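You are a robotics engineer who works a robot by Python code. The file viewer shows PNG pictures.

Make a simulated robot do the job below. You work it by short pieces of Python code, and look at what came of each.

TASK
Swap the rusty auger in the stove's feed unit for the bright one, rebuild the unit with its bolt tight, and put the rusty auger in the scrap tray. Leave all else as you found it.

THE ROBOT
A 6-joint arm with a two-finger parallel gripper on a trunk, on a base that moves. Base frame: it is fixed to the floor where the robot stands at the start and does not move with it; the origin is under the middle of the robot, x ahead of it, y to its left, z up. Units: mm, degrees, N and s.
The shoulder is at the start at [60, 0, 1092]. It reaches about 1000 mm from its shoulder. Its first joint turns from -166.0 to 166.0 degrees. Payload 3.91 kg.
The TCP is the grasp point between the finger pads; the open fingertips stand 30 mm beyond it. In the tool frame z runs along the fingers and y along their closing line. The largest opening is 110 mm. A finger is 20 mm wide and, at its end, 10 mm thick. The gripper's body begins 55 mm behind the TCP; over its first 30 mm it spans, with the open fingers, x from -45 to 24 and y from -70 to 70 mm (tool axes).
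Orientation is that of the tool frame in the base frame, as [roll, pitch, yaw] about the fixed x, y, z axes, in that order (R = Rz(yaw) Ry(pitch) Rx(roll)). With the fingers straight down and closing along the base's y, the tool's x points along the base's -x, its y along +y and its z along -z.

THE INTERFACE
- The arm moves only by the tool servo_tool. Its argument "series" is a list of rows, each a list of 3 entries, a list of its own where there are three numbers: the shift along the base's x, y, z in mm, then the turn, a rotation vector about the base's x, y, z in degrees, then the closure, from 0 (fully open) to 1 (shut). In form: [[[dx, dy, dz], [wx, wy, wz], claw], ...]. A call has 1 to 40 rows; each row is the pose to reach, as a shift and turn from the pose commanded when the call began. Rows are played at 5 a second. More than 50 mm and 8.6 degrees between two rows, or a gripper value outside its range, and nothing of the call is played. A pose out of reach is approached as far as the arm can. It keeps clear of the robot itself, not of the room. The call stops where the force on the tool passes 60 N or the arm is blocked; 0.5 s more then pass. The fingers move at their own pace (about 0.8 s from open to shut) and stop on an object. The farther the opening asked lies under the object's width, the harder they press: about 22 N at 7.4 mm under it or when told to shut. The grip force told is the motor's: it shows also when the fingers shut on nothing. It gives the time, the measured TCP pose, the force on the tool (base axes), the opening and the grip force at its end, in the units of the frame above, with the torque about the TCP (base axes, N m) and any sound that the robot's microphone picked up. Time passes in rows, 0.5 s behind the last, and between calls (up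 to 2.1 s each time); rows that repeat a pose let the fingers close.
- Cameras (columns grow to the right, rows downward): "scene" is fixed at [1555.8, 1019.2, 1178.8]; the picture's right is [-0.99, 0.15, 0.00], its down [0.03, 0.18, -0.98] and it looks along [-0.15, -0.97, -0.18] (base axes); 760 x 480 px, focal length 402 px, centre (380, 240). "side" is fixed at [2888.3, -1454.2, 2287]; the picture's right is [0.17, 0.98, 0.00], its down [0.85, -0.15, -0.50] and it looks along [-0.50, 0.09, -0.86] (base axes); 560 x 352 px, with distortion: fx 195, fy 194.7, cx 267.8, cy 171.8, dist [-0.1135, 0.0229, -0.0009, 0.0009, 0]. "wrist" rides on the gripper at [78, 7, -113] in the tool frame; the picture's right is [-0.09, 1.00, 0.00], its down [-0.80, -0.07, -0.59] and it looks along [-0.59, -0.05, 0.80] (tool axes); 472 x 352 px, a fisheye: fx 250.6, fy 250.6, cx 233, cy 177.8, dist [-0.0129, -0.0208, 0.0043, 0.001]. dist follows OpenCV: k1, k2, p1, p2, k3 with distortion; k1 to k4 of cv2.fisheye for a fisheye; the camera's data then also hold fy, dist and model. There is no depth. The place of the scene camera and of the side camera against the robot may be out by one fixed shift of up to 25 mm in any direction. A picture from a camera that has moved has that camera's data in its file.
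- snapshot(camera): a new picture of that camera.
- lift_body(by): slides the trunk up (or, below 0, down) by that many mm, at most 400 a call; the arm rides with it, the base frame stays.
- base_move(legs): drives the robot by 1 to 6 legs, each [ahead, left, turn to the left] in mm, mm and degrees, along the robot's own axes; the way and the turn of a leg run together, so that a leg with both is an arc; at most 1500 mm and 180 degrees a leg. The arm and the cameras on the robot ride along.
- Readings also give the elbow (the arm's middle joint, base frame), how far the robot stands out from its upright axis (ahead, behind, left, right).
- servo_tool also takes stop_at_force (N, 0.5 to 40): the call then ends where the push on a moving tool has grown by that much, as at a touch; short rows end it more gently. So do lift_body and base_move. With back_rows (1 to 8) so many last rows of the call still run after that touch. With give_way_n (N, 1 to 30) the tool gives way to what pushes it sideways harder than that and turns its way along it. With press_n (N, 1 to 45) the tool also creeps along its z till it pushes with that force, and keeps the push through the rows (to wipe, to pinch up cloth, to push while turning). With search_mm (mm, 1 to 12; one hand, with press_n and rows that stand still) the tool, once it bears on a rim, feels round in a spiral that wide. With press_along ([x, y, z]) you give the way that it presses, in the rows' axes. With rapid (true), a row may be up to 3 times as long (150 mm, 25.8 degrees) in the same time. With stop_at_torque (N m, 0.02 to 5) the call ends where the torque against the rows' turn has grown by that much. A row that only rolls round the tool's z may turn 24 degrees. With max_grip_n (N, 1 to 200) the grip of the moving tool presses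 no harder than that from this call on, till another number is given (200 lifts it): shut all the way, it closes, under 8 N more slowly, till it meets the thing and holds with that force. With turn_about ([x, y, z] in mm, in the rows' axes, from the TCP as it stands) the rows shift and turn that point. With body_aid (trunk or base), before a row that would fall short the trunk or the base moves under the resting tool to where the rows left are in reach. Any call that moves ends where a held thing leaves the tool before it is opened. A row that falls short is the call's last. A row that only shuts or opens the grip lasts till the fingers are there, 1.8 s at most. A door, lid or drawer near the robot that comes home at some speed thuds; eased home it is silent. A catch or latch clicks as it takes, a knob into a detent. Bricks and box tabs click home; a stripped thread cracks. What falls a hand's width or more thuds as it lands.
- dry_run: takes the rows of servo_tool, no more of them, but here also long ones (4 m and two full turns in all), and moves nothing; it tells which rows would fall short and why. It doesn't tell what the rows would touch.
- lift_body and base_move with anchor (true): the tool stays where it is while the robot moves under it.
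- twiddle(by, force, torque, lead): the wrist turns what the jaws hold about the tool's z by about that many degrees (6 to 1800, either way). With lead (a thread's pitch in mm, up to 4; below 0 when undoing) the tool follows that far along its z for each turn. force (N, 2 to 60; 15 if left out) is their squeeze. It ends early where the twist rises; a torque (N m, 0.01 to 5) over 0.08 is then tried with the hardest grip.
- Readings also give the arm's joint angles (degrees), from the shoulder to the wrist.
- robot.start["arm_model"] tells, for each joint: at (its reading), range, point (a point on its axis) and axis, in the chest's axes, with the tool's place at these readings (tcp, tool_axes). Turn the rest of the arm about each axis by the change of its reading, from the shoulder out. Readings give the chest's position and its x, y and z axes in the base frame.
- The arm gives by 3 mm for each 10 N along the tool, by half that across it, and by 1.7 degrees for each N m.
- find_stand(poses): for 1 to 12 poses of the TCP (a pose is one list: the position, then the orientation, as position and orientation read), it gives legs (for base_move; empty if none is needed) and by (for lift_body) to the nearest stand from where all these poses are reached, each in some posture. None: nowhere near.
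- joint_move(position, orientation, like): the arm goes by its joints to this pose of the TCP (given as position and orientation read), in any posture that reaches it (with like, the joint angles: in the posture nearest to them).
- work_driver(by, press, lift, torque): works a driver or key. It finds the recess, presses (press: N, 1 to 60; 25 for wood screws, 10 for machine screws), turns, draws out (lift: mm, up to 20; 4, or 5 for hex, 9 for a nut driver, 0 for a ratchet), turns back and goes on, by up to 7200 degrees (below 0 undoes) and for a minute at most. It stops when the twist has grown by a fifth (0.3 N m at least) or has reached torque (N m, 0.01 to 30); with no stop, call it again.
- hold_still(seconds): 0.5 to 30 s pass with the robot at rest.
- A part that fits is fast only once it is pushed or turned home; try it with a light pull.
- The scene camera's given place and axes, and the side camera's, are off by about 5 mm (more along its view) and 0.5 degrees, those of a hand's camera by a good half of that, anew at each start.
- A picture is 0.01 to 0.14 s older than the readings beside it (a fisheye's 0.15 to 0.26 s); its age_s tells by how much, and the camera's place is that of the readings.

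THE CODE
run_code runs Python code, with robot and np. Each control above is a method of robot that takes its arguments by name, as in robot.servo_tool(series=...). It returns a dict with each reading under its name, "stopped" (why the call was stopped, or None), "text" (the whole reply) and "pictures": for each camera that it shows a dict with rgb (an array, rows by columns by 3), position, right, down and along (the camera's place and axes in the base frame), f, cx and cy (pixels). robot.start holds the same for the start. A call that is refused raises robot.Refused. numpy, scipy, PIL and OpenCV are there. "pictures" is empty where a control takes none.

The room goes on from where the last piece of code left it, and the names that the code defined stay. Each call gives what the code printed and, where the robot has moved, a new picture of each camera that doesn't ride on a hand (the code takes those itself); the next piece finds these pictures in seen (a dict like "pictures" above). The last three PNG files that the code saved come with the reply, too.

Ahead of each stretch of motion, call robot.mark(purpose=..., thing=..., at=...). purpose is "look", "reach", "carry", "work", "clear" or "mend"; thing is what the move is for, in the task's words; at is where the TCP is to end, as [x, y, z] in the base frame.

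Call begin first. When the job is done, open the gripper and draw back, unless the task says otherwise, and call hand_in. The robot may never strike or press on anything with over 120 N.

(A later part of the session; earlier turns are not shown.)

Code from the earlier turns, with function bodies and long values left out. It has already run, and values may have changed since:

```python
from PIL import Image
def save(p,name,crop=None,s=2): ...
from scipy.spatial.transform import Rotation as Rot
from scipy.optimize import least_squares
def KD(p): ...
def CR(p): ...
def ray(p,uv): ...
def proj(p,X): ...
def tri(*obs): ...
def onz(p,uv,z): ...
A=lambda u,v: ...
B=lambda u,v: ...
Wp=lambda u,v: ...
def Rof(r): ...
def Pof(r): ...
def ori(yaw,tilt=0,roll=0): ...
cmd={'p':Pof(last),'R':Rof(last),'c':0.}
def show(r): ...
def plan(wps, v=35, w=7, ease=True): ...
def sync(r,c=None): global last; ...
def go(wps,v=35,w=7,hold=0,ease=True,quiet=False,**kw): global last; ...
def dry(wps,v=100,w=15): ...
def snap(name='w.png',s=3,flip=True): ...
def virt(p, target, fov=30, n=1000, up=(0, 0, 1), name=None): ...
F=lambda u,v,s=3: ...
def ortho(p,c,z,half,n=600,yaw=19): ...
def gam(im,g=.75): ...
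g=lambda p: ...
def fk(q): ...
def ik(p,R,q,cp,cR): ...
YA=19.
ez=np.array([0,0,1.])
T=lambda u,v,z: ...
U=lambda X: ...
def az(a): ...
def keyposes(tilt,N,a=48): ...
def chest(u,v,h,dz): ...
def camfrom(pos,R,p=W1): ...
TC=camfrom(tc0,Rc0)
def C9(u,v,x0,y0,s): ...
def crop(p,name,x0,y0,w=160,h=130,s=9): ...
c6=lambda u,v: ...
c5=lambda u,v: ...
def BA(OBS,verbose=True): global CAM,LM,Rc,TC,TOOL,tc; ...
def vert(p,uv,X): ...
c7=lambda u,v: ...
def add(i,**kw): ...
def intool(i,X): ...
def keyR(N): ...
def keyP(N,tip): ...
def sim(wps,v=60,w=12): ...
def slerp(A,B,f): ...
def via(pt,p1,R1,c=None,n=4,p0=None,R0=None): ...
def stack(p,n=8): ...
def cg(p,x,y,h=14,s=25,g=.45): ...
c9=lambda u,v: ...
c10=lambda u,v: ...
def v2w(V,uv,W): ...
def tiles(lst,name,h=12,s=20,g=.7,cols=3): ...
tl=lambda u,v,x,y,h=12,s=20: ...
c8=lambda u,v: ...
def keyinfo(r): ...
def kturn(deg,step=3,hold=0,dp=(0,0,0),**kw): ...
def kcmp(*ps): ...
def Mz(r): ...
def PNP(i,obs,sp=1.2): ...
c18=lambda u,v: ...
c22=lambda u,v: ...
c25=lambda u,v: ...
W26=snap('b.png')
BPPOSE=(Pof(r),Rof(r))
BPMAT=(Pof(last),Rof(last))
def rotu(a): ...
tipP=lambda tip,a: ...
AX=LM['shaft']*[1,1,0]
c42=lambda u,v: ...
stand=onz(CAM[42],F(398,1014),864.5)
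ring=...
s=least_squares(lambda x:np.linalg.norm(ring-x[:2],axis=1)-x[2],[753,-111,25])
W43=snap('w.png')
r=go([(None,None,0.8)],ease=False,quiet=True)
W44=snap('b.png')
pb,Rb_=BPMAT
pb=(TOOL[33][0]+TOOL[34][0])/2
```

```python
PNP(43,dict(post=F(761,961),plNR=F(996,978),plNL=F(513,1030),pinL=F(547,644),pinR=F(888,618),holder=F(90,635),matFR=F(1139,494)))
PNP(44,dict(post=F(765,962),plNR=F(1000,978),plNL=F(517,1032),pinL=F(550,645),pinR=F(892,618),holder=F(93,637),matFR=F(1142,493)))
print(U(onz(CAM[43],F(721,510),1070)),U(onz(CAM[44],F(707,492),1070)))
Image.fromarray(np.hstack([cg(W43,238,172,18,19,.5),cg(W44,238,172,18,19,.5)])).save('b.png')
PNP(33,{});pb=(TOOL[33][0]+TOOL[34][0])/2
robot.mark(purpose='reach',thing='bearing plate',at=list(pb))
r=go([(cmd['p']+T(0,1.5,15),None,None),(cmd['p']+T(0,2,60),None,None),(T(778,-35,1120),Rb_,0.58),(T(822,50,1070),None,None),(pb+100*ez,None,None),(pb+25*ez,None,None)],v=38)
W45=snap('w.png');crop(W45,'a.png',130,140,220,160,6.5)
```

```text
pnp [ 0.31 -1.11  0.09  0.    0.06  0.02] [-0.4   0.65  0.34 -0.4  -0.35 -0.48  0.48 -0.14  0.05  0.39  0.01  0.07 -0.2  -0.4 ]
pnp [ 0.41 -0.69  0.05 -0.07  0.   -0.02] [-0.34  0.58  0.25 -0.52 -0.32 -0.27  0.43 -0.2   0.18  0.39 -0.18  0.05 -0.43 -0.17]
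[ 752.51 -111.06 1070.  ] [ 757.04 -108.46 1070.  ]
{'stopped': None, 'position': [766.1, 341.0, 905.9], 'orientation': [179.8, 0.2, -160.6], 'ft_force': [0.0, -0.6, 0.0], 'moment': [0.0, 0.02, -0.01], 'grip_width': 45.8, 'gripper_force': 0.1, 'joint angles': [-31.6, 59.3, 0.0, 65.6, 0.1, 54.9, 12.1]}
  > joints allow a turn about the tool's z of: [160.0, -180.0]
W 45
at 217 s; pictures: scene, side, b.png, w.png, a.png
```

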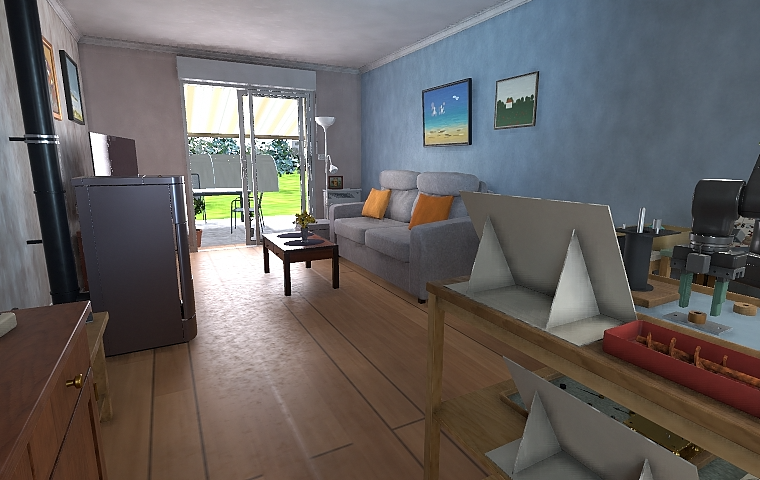

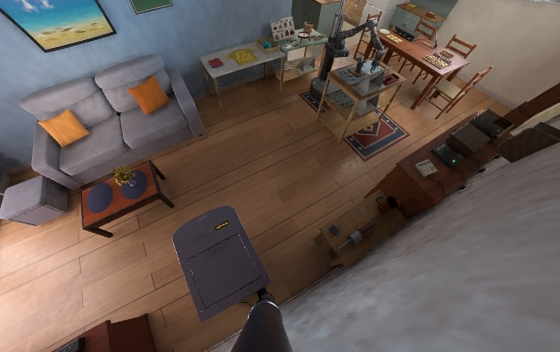

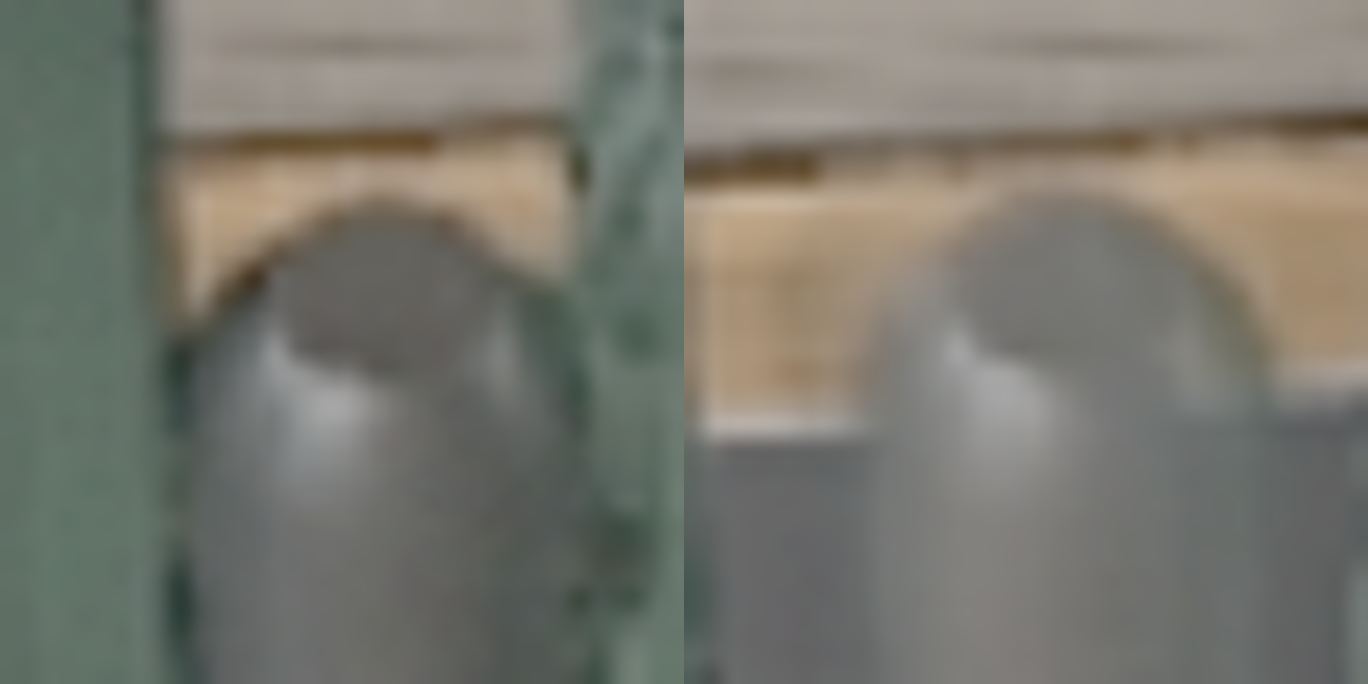

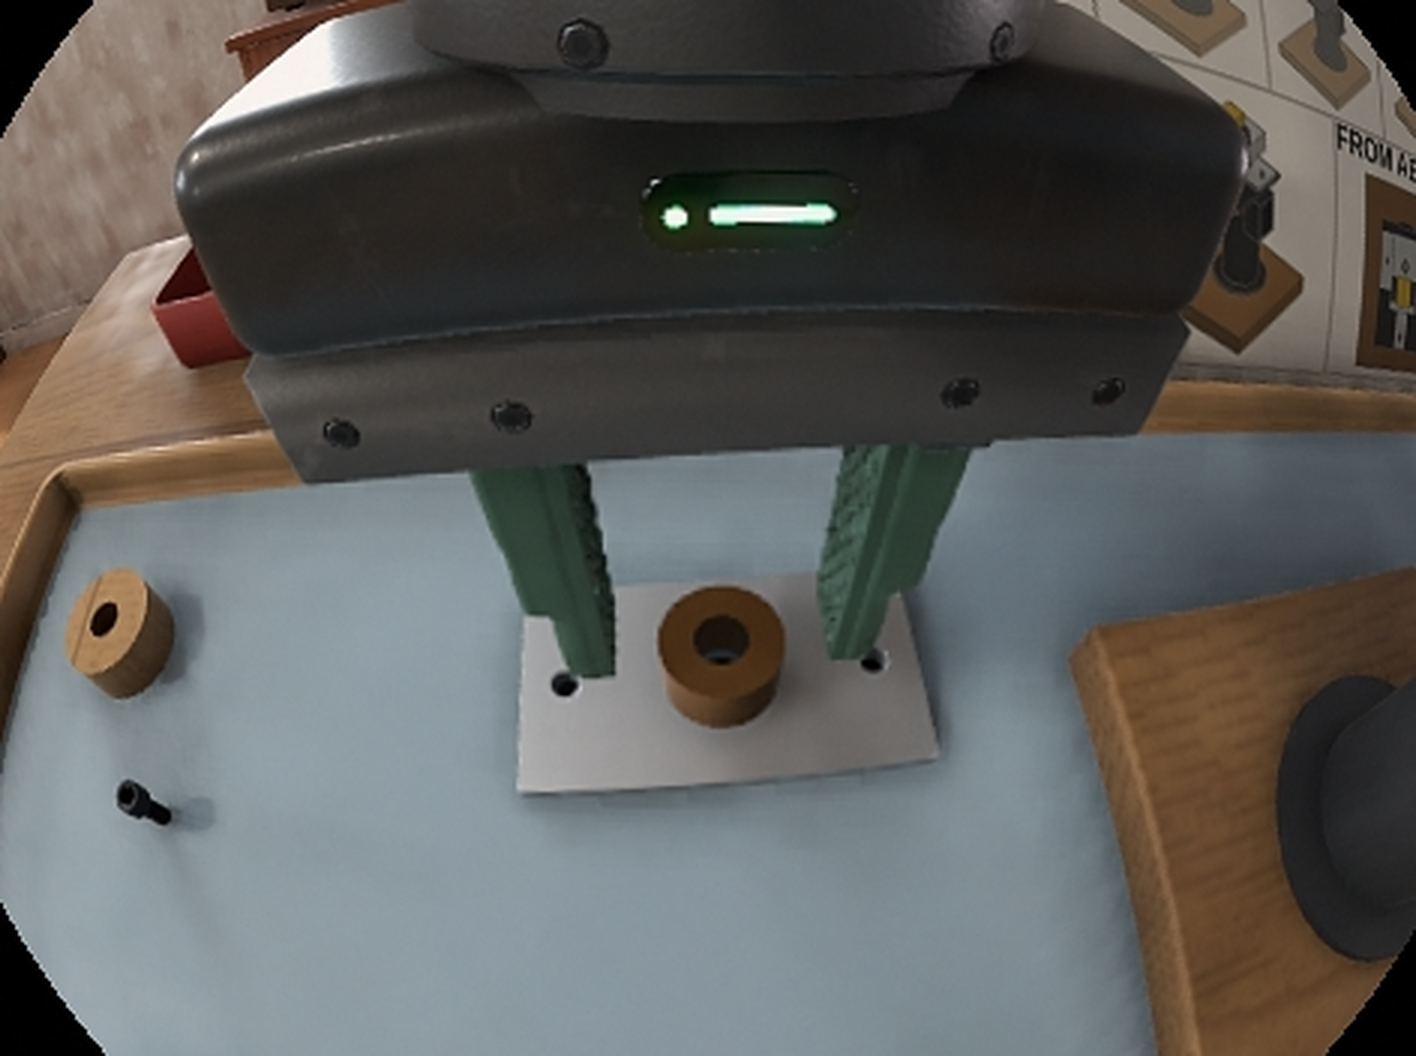

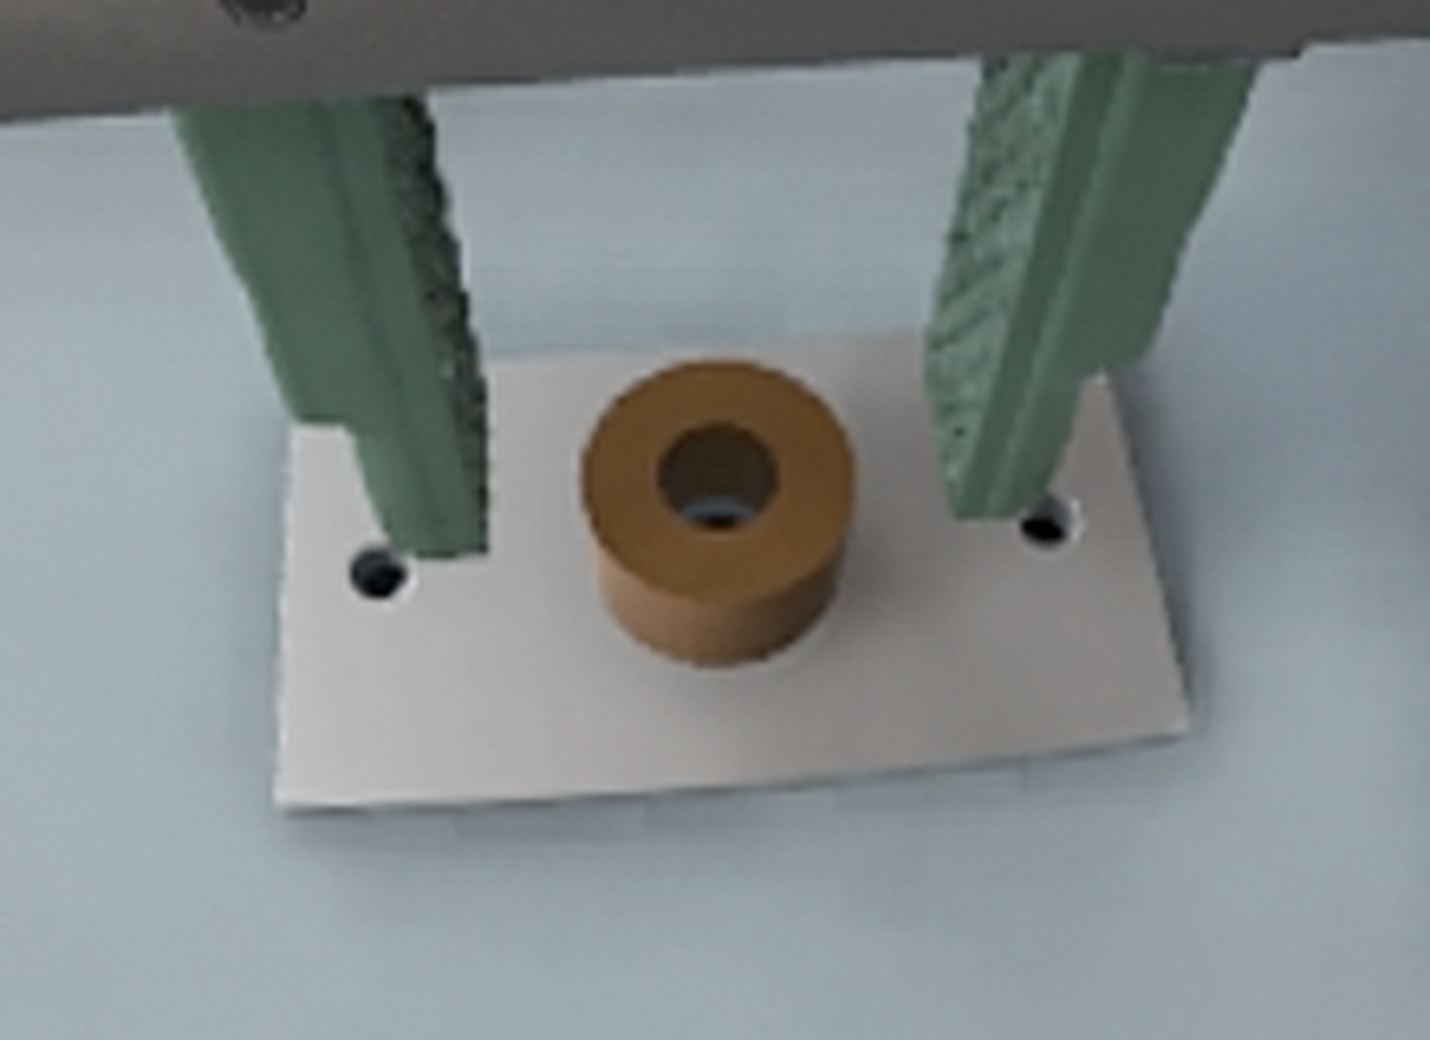

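```python
def fitobj(pts,uvs,x0):
    pts=np.array(pts,float)
    f=lambda x:(proj(TC,Rot.from_euler('z',x[3],degrees=True).apply(pts)+x[:3])-np.array(uvs)).ravel()
    s=least_squares(f,x0);print('fit',s.x,np.abs(s.fun).max());return s.x
BPM=[[0,40,0],[0,-40,0],[28.3,52,0],[28.3,-52,0],[0,0,-19.5]]
a=fitobj(BPM,[F(545,640),F(887,616),F(489,760),F(962,721),F(719,587)],[0,0,33,0])
b=fitobj(BPM,[c25(380,573),c25(1049,520),c25(274,803),c25(1191,727),c25(718,476)],[0,0,55,0])
dl=cmd['R'].apply(b[:3]-[0,0,a[2]]);print(U(dl))
r=go([(cmd['p']+dl,None,0.65)],v=12,quiet=True)
r=go([(None,None,1)],ease=False)
robot.mark(purpose='carry',thing='bearing plate onto the shaft and pins',at=list(BPPOSE[0]))
r=go([(cmd['p']+100*ez,None,None),(T(822,50,1080),None,None),(T(778,-35,1122),None,None),(T(754,-106,1121),None,None),(T(753,-111,1116),None,None)],v=33)
W46=snap('w.png');W46=snap('w.png');stack(W46,3)
crop(W46,'a.png',140,165,200,187,7)
virt(robot.snapshot(camera='scene')['pictures']['scene'],T(753,-111,1075),10,n=700,name='b.png');
```

```text
fit [-0.56  0.18 30.88 -0.03] 0.6413235428513246
fit [-0.1  -0.57 53.37 -0.09] 0.23406693620978558
[  0.14  -0.57 -22.48]
{'stopped': None, 'position': [765.6, 337.4, 883.7], 'orientation': [180.0, -0.2, -160.5], 'ft_force': [0.5, -0.7, -0.4], 'moment': [0.11, -0.03, -0.06], 'grip_width': 29.9, 'gripper_force': 21.9, 'joint angles': [-31.4, 61.4, 0.0, 65.7, 0.1, 53.0, 12.0]}
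  > mean force: [-0.12, 0.03, 0.39]
  > joints allow a turn about the tool's z of: [160.0, -180.0]
{'stopped': None, 'position': [747.4, 139.6, 1114.7], 'orientation': [179.9, -0.3, -160.6], 'ft_force': [0.4, -0.4, -3.1], 'moment': [0.01, -0.01, 0.0], 'grip_width': 29.9, 'gripper_force': 22.2, 'joint angles': [-13.7, 35.2, 0.0, 72.3, 0.0, 72.6, -5.6]}
  > joints allow a turn about the tool's z of: [170.0, -160.0]
W 46
W 47
at 224 s; pictures: scene, side, w.png, a.png, b.png
```

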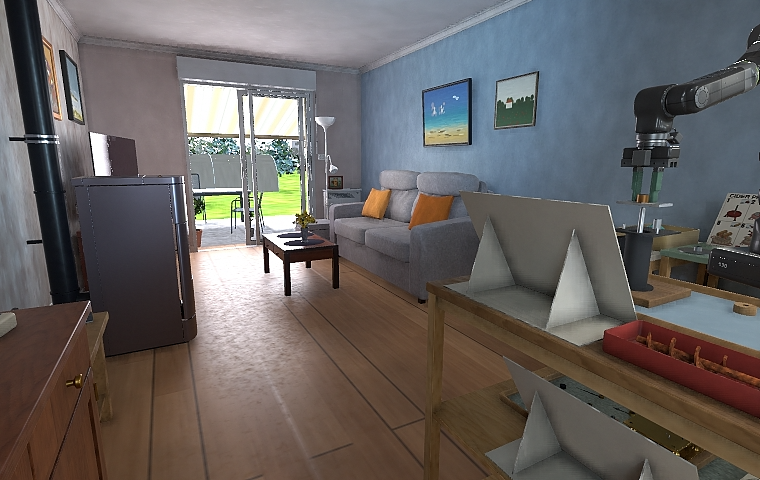

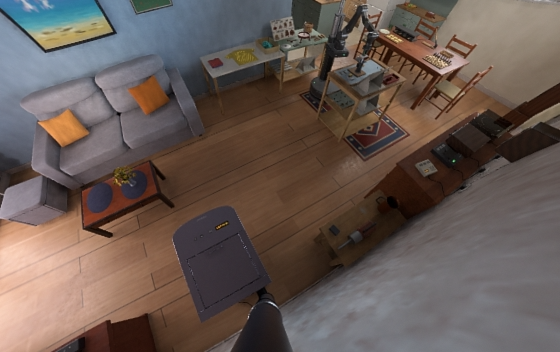

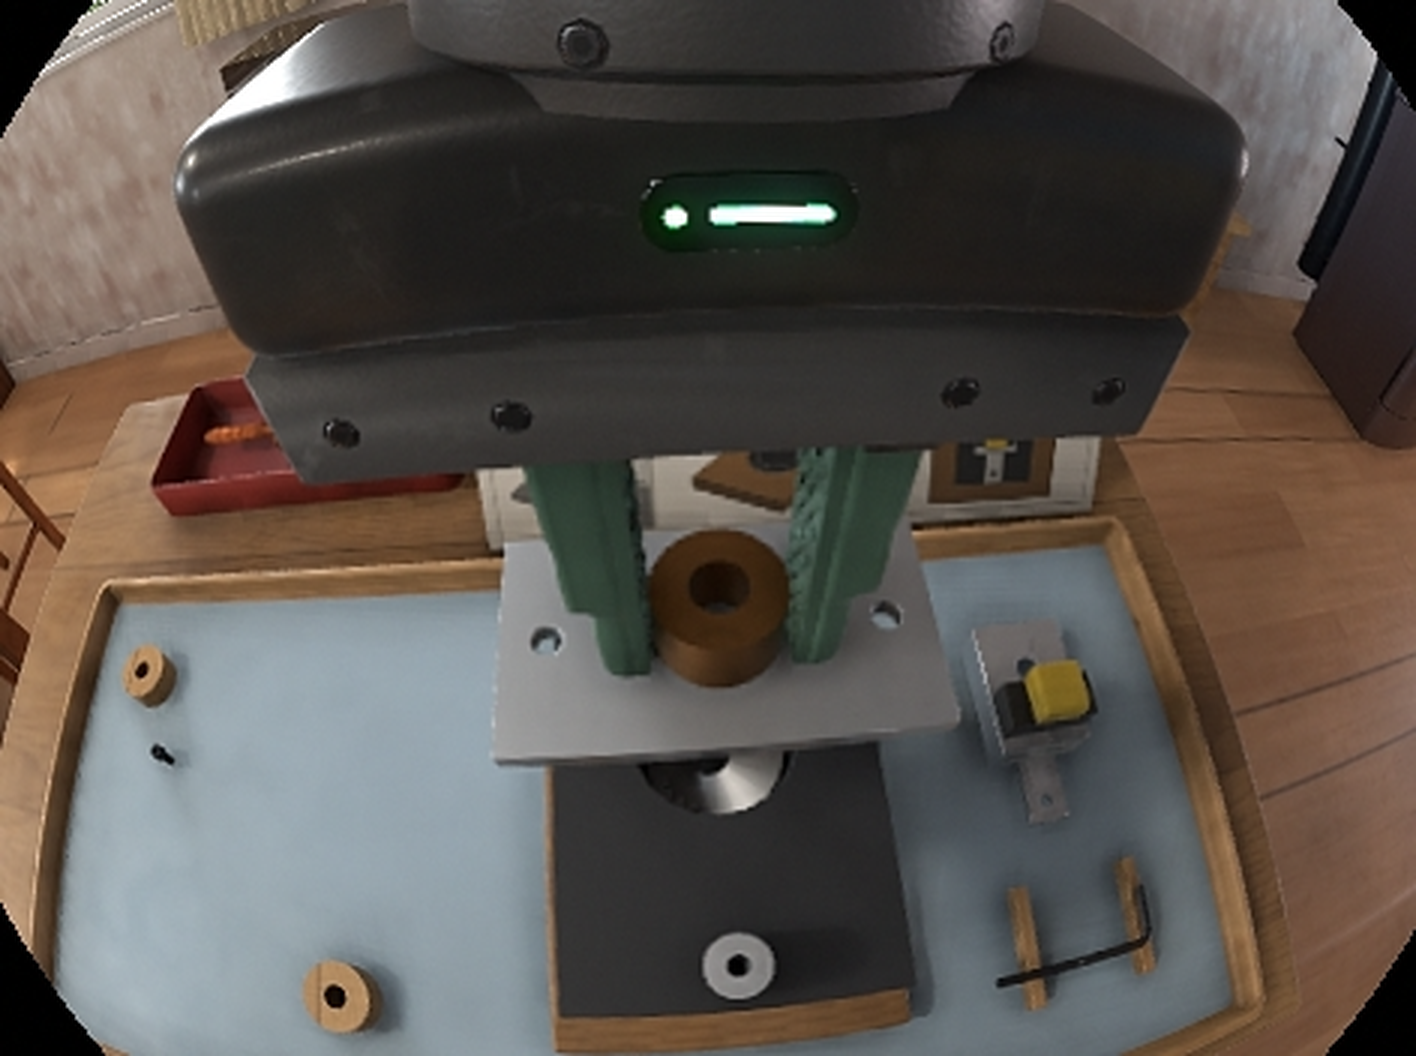

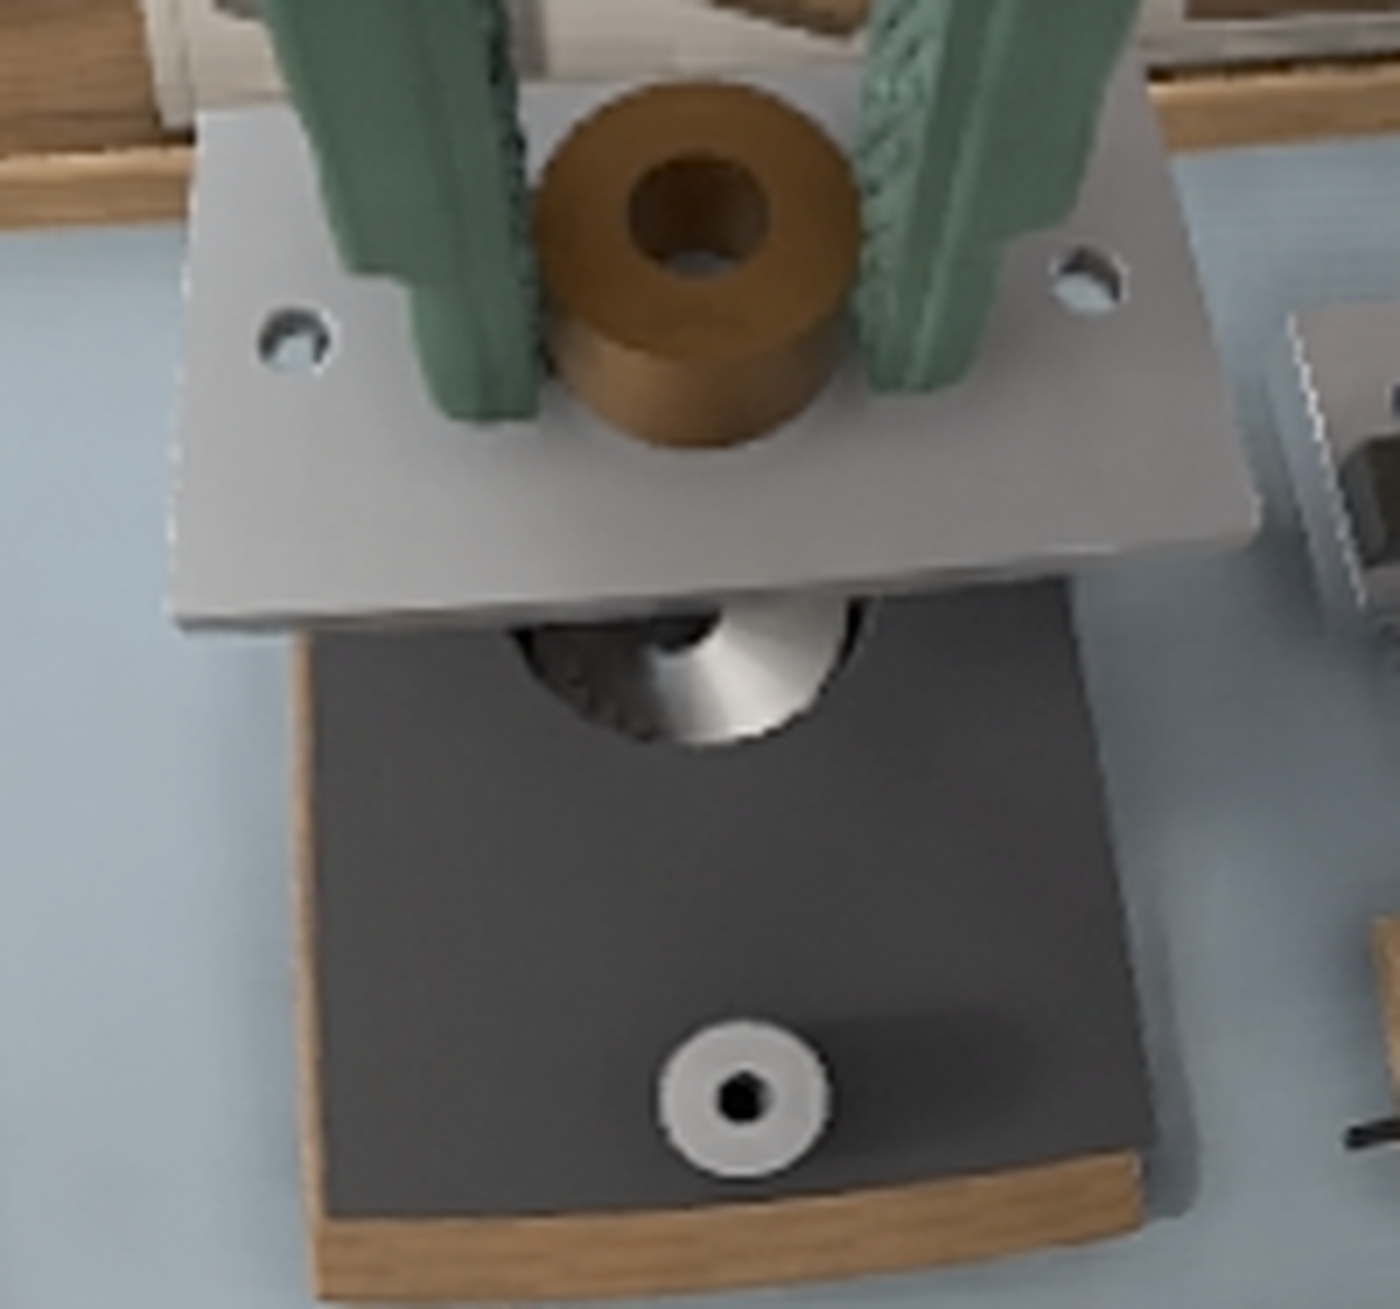

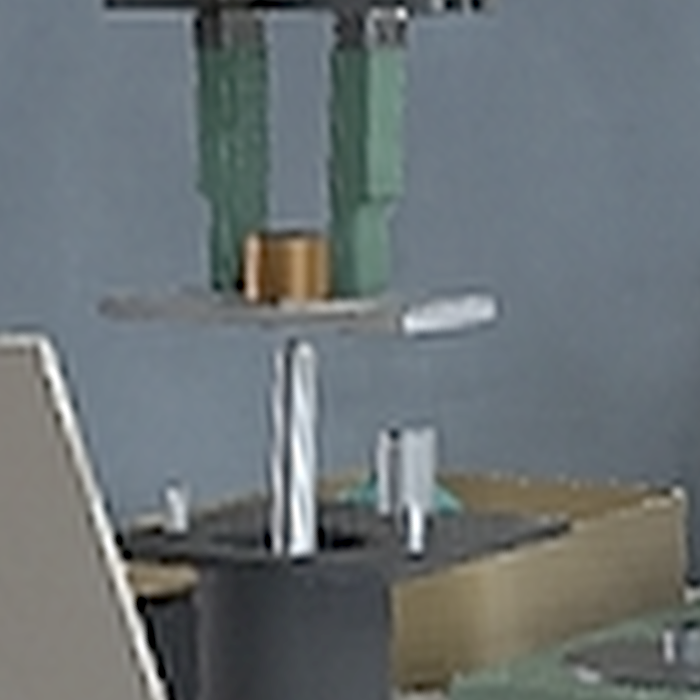

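```python
c47=lambda u,v:C9(u,v,140,165,7)
PNP(47,dict(post=c47(744,1097),plNR=c47(1158,1140),plNL=c47(327,1217),bNL=c47(315,1298),holder=F(142,670),matFR=F(1105,547),matNR=F(1235,1004)))
PNP(31,dict(post=F(753,958),plNR=F(999,979),plNL=F(496,1027),pinL=F(538,630),pinR=F(891,606),holder=F(86,622),matFR=F(1144,490)))
for i in (31,32,47): print(i,U(TOOL[i][0]+TOOL[i][1].apply([0,0,33])),U(TOOL[i][1].apply([100,0,0])),U(TOOL[i][1].apply([0,0,100])))
dl=(AX-(TOOL[47][0]+TOOL[47][1].apply([-.3,0.1,33])))*[1,1,0];print(U(dl))
if np.linalg.norm(dl)<2.5:
    r=go([(cmd['p']+dl-5*ez,None,None),(cmd['p']+dl-72*ez,None,None)],v=3,ease=False,stop_at_force=7)
    W48=snap('w.png');print(U(Pof(r)),U(BPPOSE[0]))
```

```text
pnp [-0.34 -0.87  0.5   0.03 -0.01 -0.01] [-0.23  0.1  -0.06 -0.25  0.12 -0.01 -0.11 -0.15 -0.01  0.22  0.14  0.36  0.19 -0.21]
pnp [-0.33  0.57  1.05 -0.01  0.03 -0.08] [-0.5   0.23  0.67 -0.67 -0.61 -0.35  0.51  0.43  0.37  0.56  0.05  0.02 -0.68 -0.47]
31 [ 752.76 -111.83 1015.31] [-100.     -0.93   -0.17] [   0.17   -0.02 -100.  ]
32 [ 752.17 -112.74 1086.54] [-99.99  -1.18  -0.28] [   0.28    0.01 -100.  ]
47 [ 750.86 -112.34 1082.  ] [-100.     -0.66    0.48] [  -0.49    0.13 -100.  ]
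[2.41 1.12 0.  ]
at 224 s; pictures: none, as the robot has not moved
```

```python
dl=T(1.8,1.1,0)
r=go([(cmd['p']+dl-5*ez,Rot.from_euler('z',0.1,degrees=True)*cmd['R'],None),(cmd['p']+dl-72*ez,None,None)],v=3,ease=False,stop_at_force=7)
W48=snap('w.png');print(U(Pof(r)),U(BPPOSE[0]))
```

```text
{'stopped': "stopped in row 21: the force on the tool changed by as much as was asked; the commanded pose now lies on the row's line, as far along as the tool got", 'position': [750.0, 141.3, 1061.4], 'orientation': [179.9, -0.2, -160.6], 'ft_force': [0.5, -0.5, -0.1], 'moment': [-0.09, -0.04, 0.02], 'grip_width': 29.9, 'gripper_force': 21.9, 'joint angles': [-13.9, 39.0, 0.0, 75.5, 0.0, 65.7, -5.5]}
  > joints allow a turn about the tool's z of: [170.0, -160.0]
  > stopped in row 21: the force on the tool changed by as much as was asked; the commanded pose now lies on the row's line, as far along as the tool got
W 48
[ 755.14 -110.57 1061.4 ] [ 752.72 -112.38 1048.1 ]
at 229 s; pictures: scene, side, w.png
```

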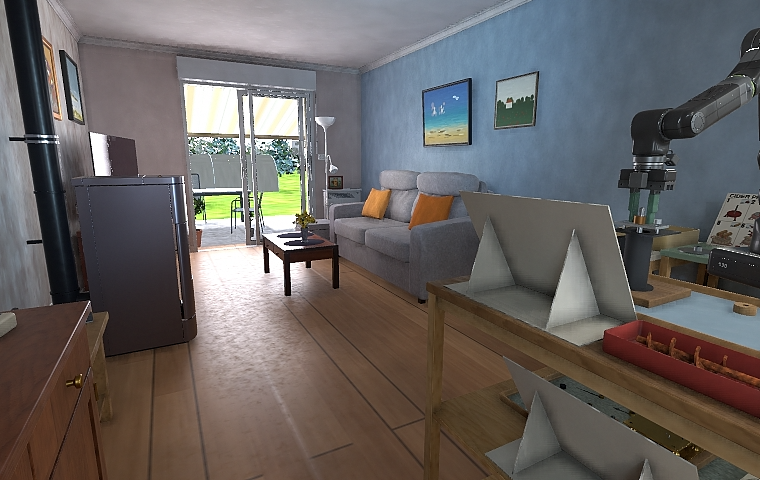

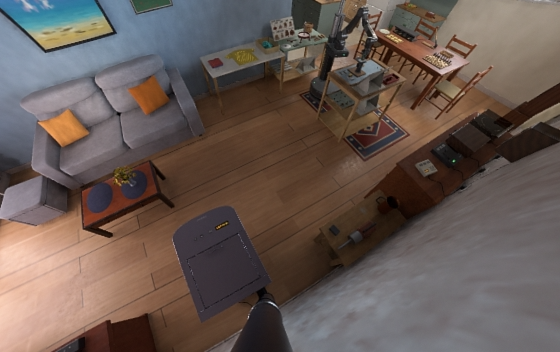

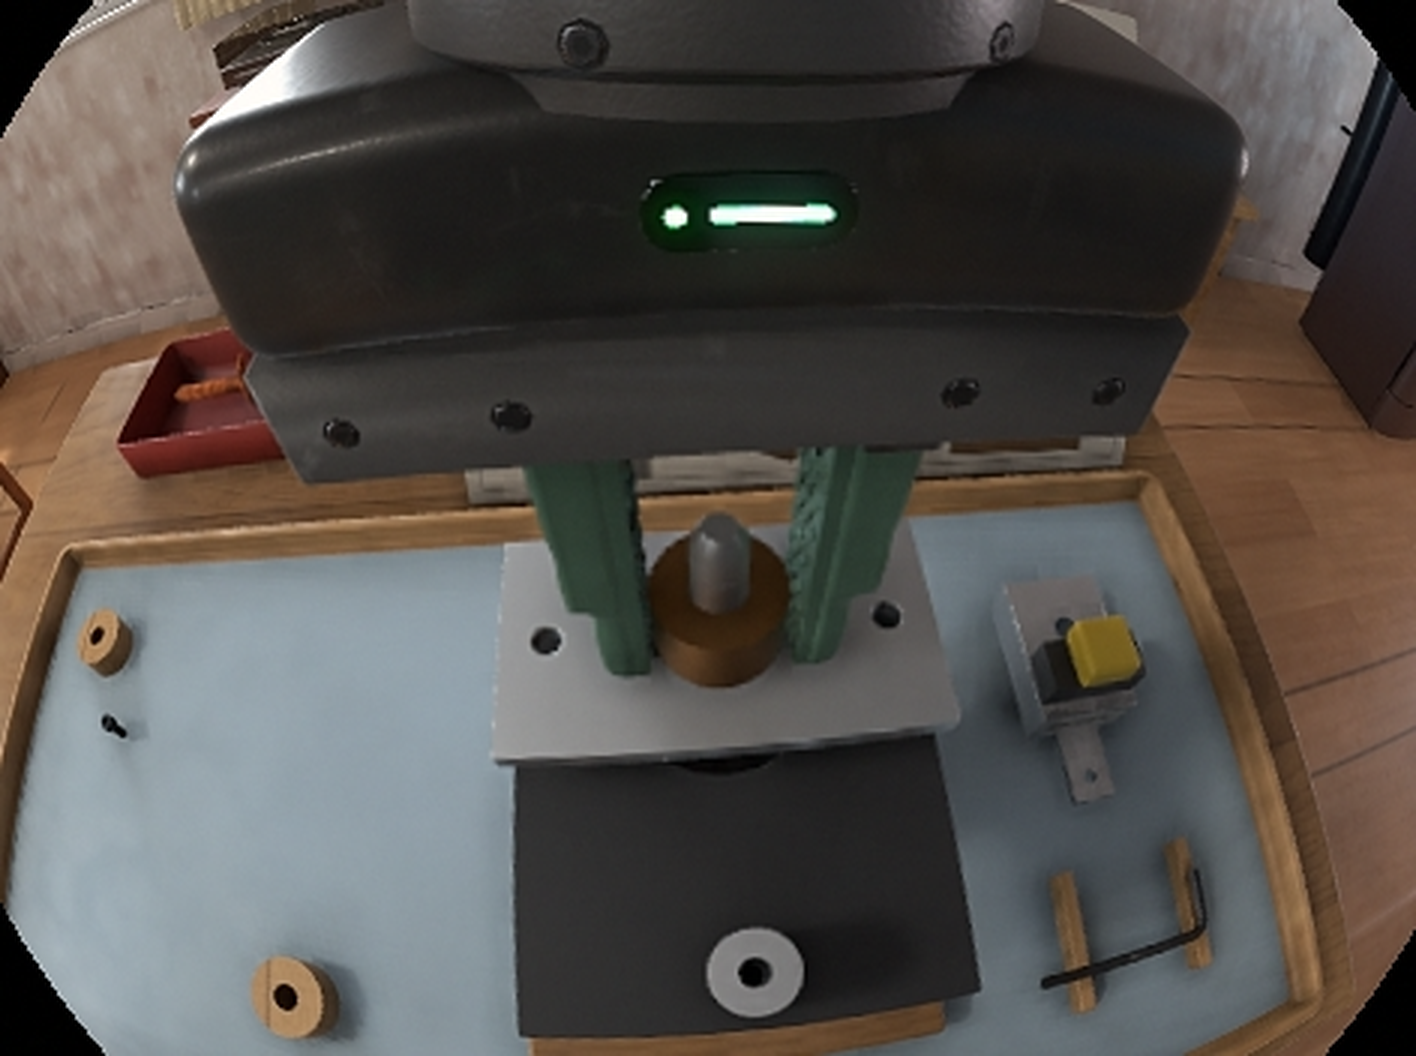

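```python
PNP(48,dict(post=F(755,972),plNR=F(981,991),plNL=F(519,1035),holder=F(97,635),matFR=F(1138,503),matNR=F(1286,1001)))
for n in ('pinL','pinR'): print(n,intool(48,LM[n]),intool(31,LM[n]))
fitobj(BPM,[F(545,640),F(887,615),F(491,757),F(961,719)]+[F(719,587)],[0,0,33,0])
print('post ray',[ (lambda o,d,z:o+d*(z-o[2])/d[2])(*ray(TC,uv),z) for uv,z in [(F(753,958),12.6),(F(755,972),25.6)]])
```

```text
pnp [ 0.5  -0.78  1.03 -0.18  0.05 -0.  ] [-0.22  0.08  0.66  0.11 -0.03 -0.1   0.11  0.14 -0.01 -0.43 -1.38  0.08]
pinL [ 1.64 40.28 38.37] [-0.48 40.88 24.37]
pinR [  1.51 -39.76  38.84] [ -0.44 -39.16  24.76]
fit [-1.22  0.08 31.63 -0.05] 0.5139340884844046
post ray [array([74.15,  0.75, 12.6 ]), array([76.28, -0.06, 25.6 ])]
at 229 s; pictures: none, as the robot has not moved
```

```python
dl=T(-2.1,-0.3,0)
r=go([(cmd['p']+dl+0.5*ez,None,None),(cmd['p']+dl-18*ez,None,None)],v=2.1,ease=False,stop_at_force=9)
W49=snap('w.png');print(U(Pof(r)),U(BPPOSE[0]))
```

```text
{'stopped': "stopped in row 10: the force on the tool changed by as much as was asked; the commanded pose now lies on the row's line, as far along as the tool got", 'position': [747.6, 139.8, 1048.1], 'orientation': [179.9, -0.3, -160.6], 'ft_force': [0.3, 0.9, -1.5], 'moment': [0.11, 0.05, -0.01], 'grip_width': 29.9, 'gripper_force': 22.3, 'joint angles': [-13.8, 39.7, 0.0, 76.8, 0.0, 63.6, -5.6]}
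  > joints allow a turn about the tool's z of: [170.0, -160.0]
  > stopped in row 10: the force on the tool changed by as much as was asked; the commanded pose now lies on the row's line, as far along as the tool got
W 49
[ 752.38 -111.21 1048.1 ] [ 752.72 -112.38 1048.1 ]
at 232 s; pictures: scene, side, w.png
```

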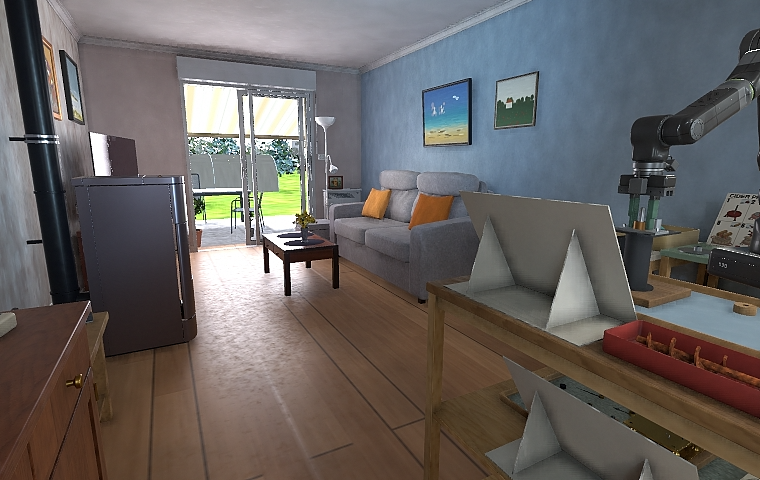

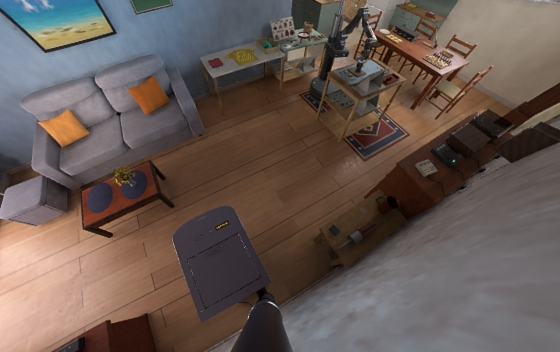

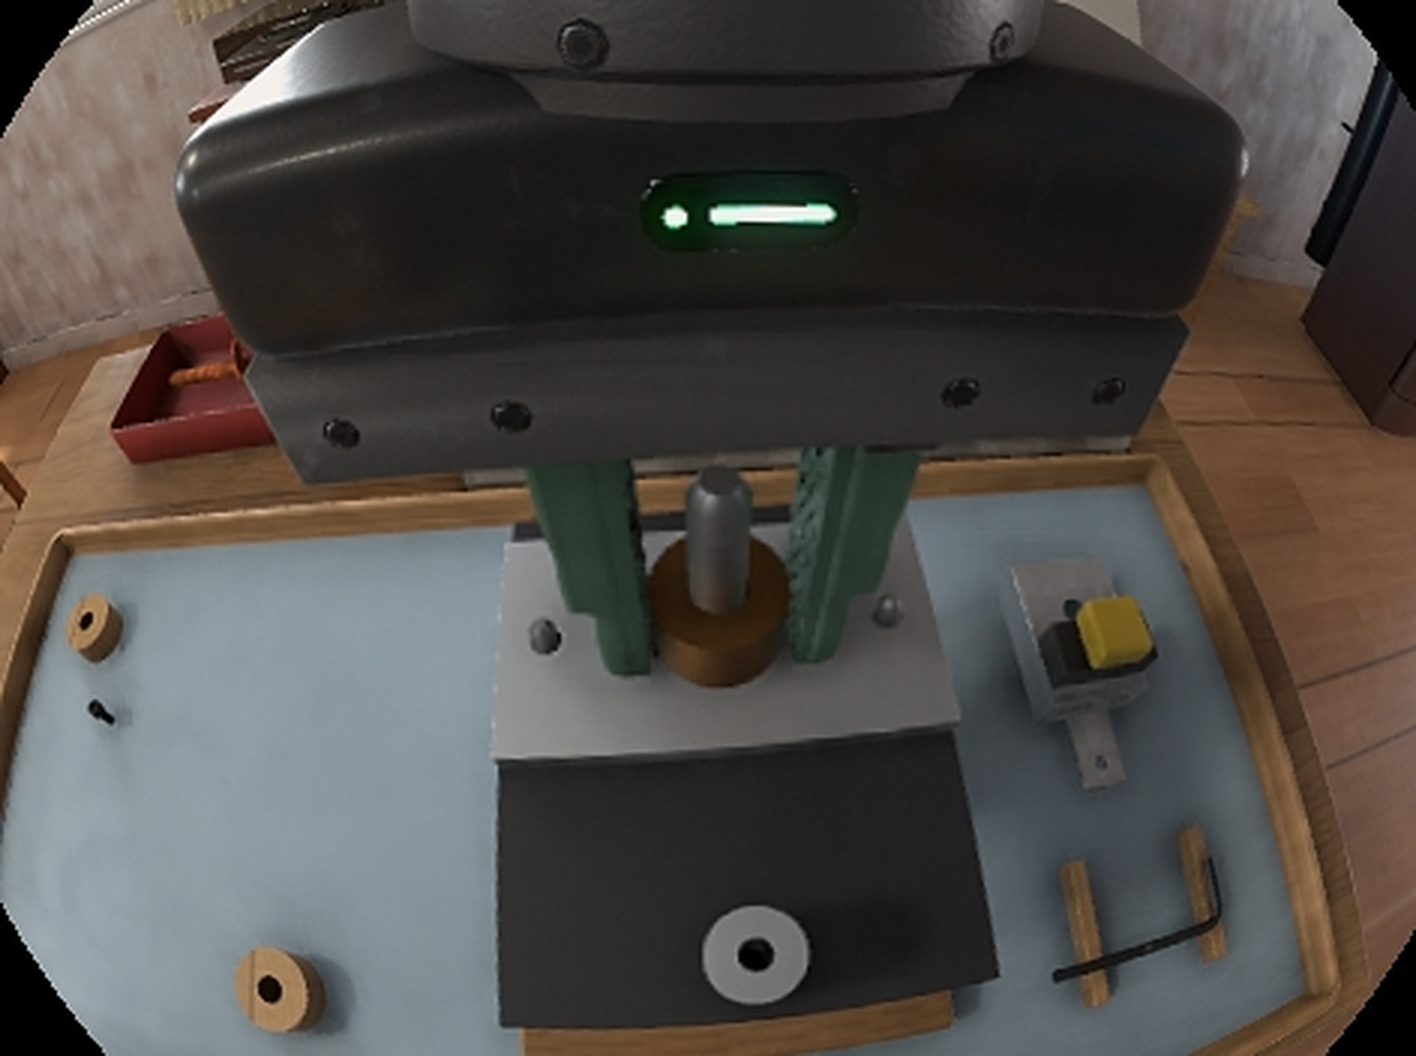

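```python
robot.mark(purpose='clear',thing='bearing plate',at=list(cmd['p']+68*ez))
r=go([(None,None,0.63)],ease=False,quiet=True)
PNP(28,{});PNP(29,{});pm=(TOOL[28][0]+TOOL[29][0])/2;Rm_=TOOL[26][1]
robot.mark(purpose='reach',thing='gear motor',at=list(pm))
r=go([(cmd['p']+68*ez,None,None),(T(765,-180,1118),ori(YA,0,-25),0.4),(T(800,-278,1060),ori(YA,0,-62),0.12),(pm+80*ez,Rm_,None),(pm+28*ez,None,None)],v=38,w=8)
W50=snap('w.png');crop(W50,'a.png',120,140,220,160,6.5);crop(W26,'b.png',120,140,220,160,6.5)
```

```text
{'stopped': None, 'position': [867.4, -13.9, 914.4], 'orientation': [-179.8, 0.0, -70.3], 'ft_force': [0.0, 0.1, 0.3], 'moment': [-0.03, 0.01, -0.01], 'grip_width': 96.6, 'gripper_force': 0.1, 'joint angles': [2.1, 63.5, 0.0, 54.5, 0.0, 61.7, -111.8]}
  > joints allow a turn about the tool's z of: [280.0, -60.0]
W 50
at 237 s; pictures: scene, side, w.png, a.png, b.png
```

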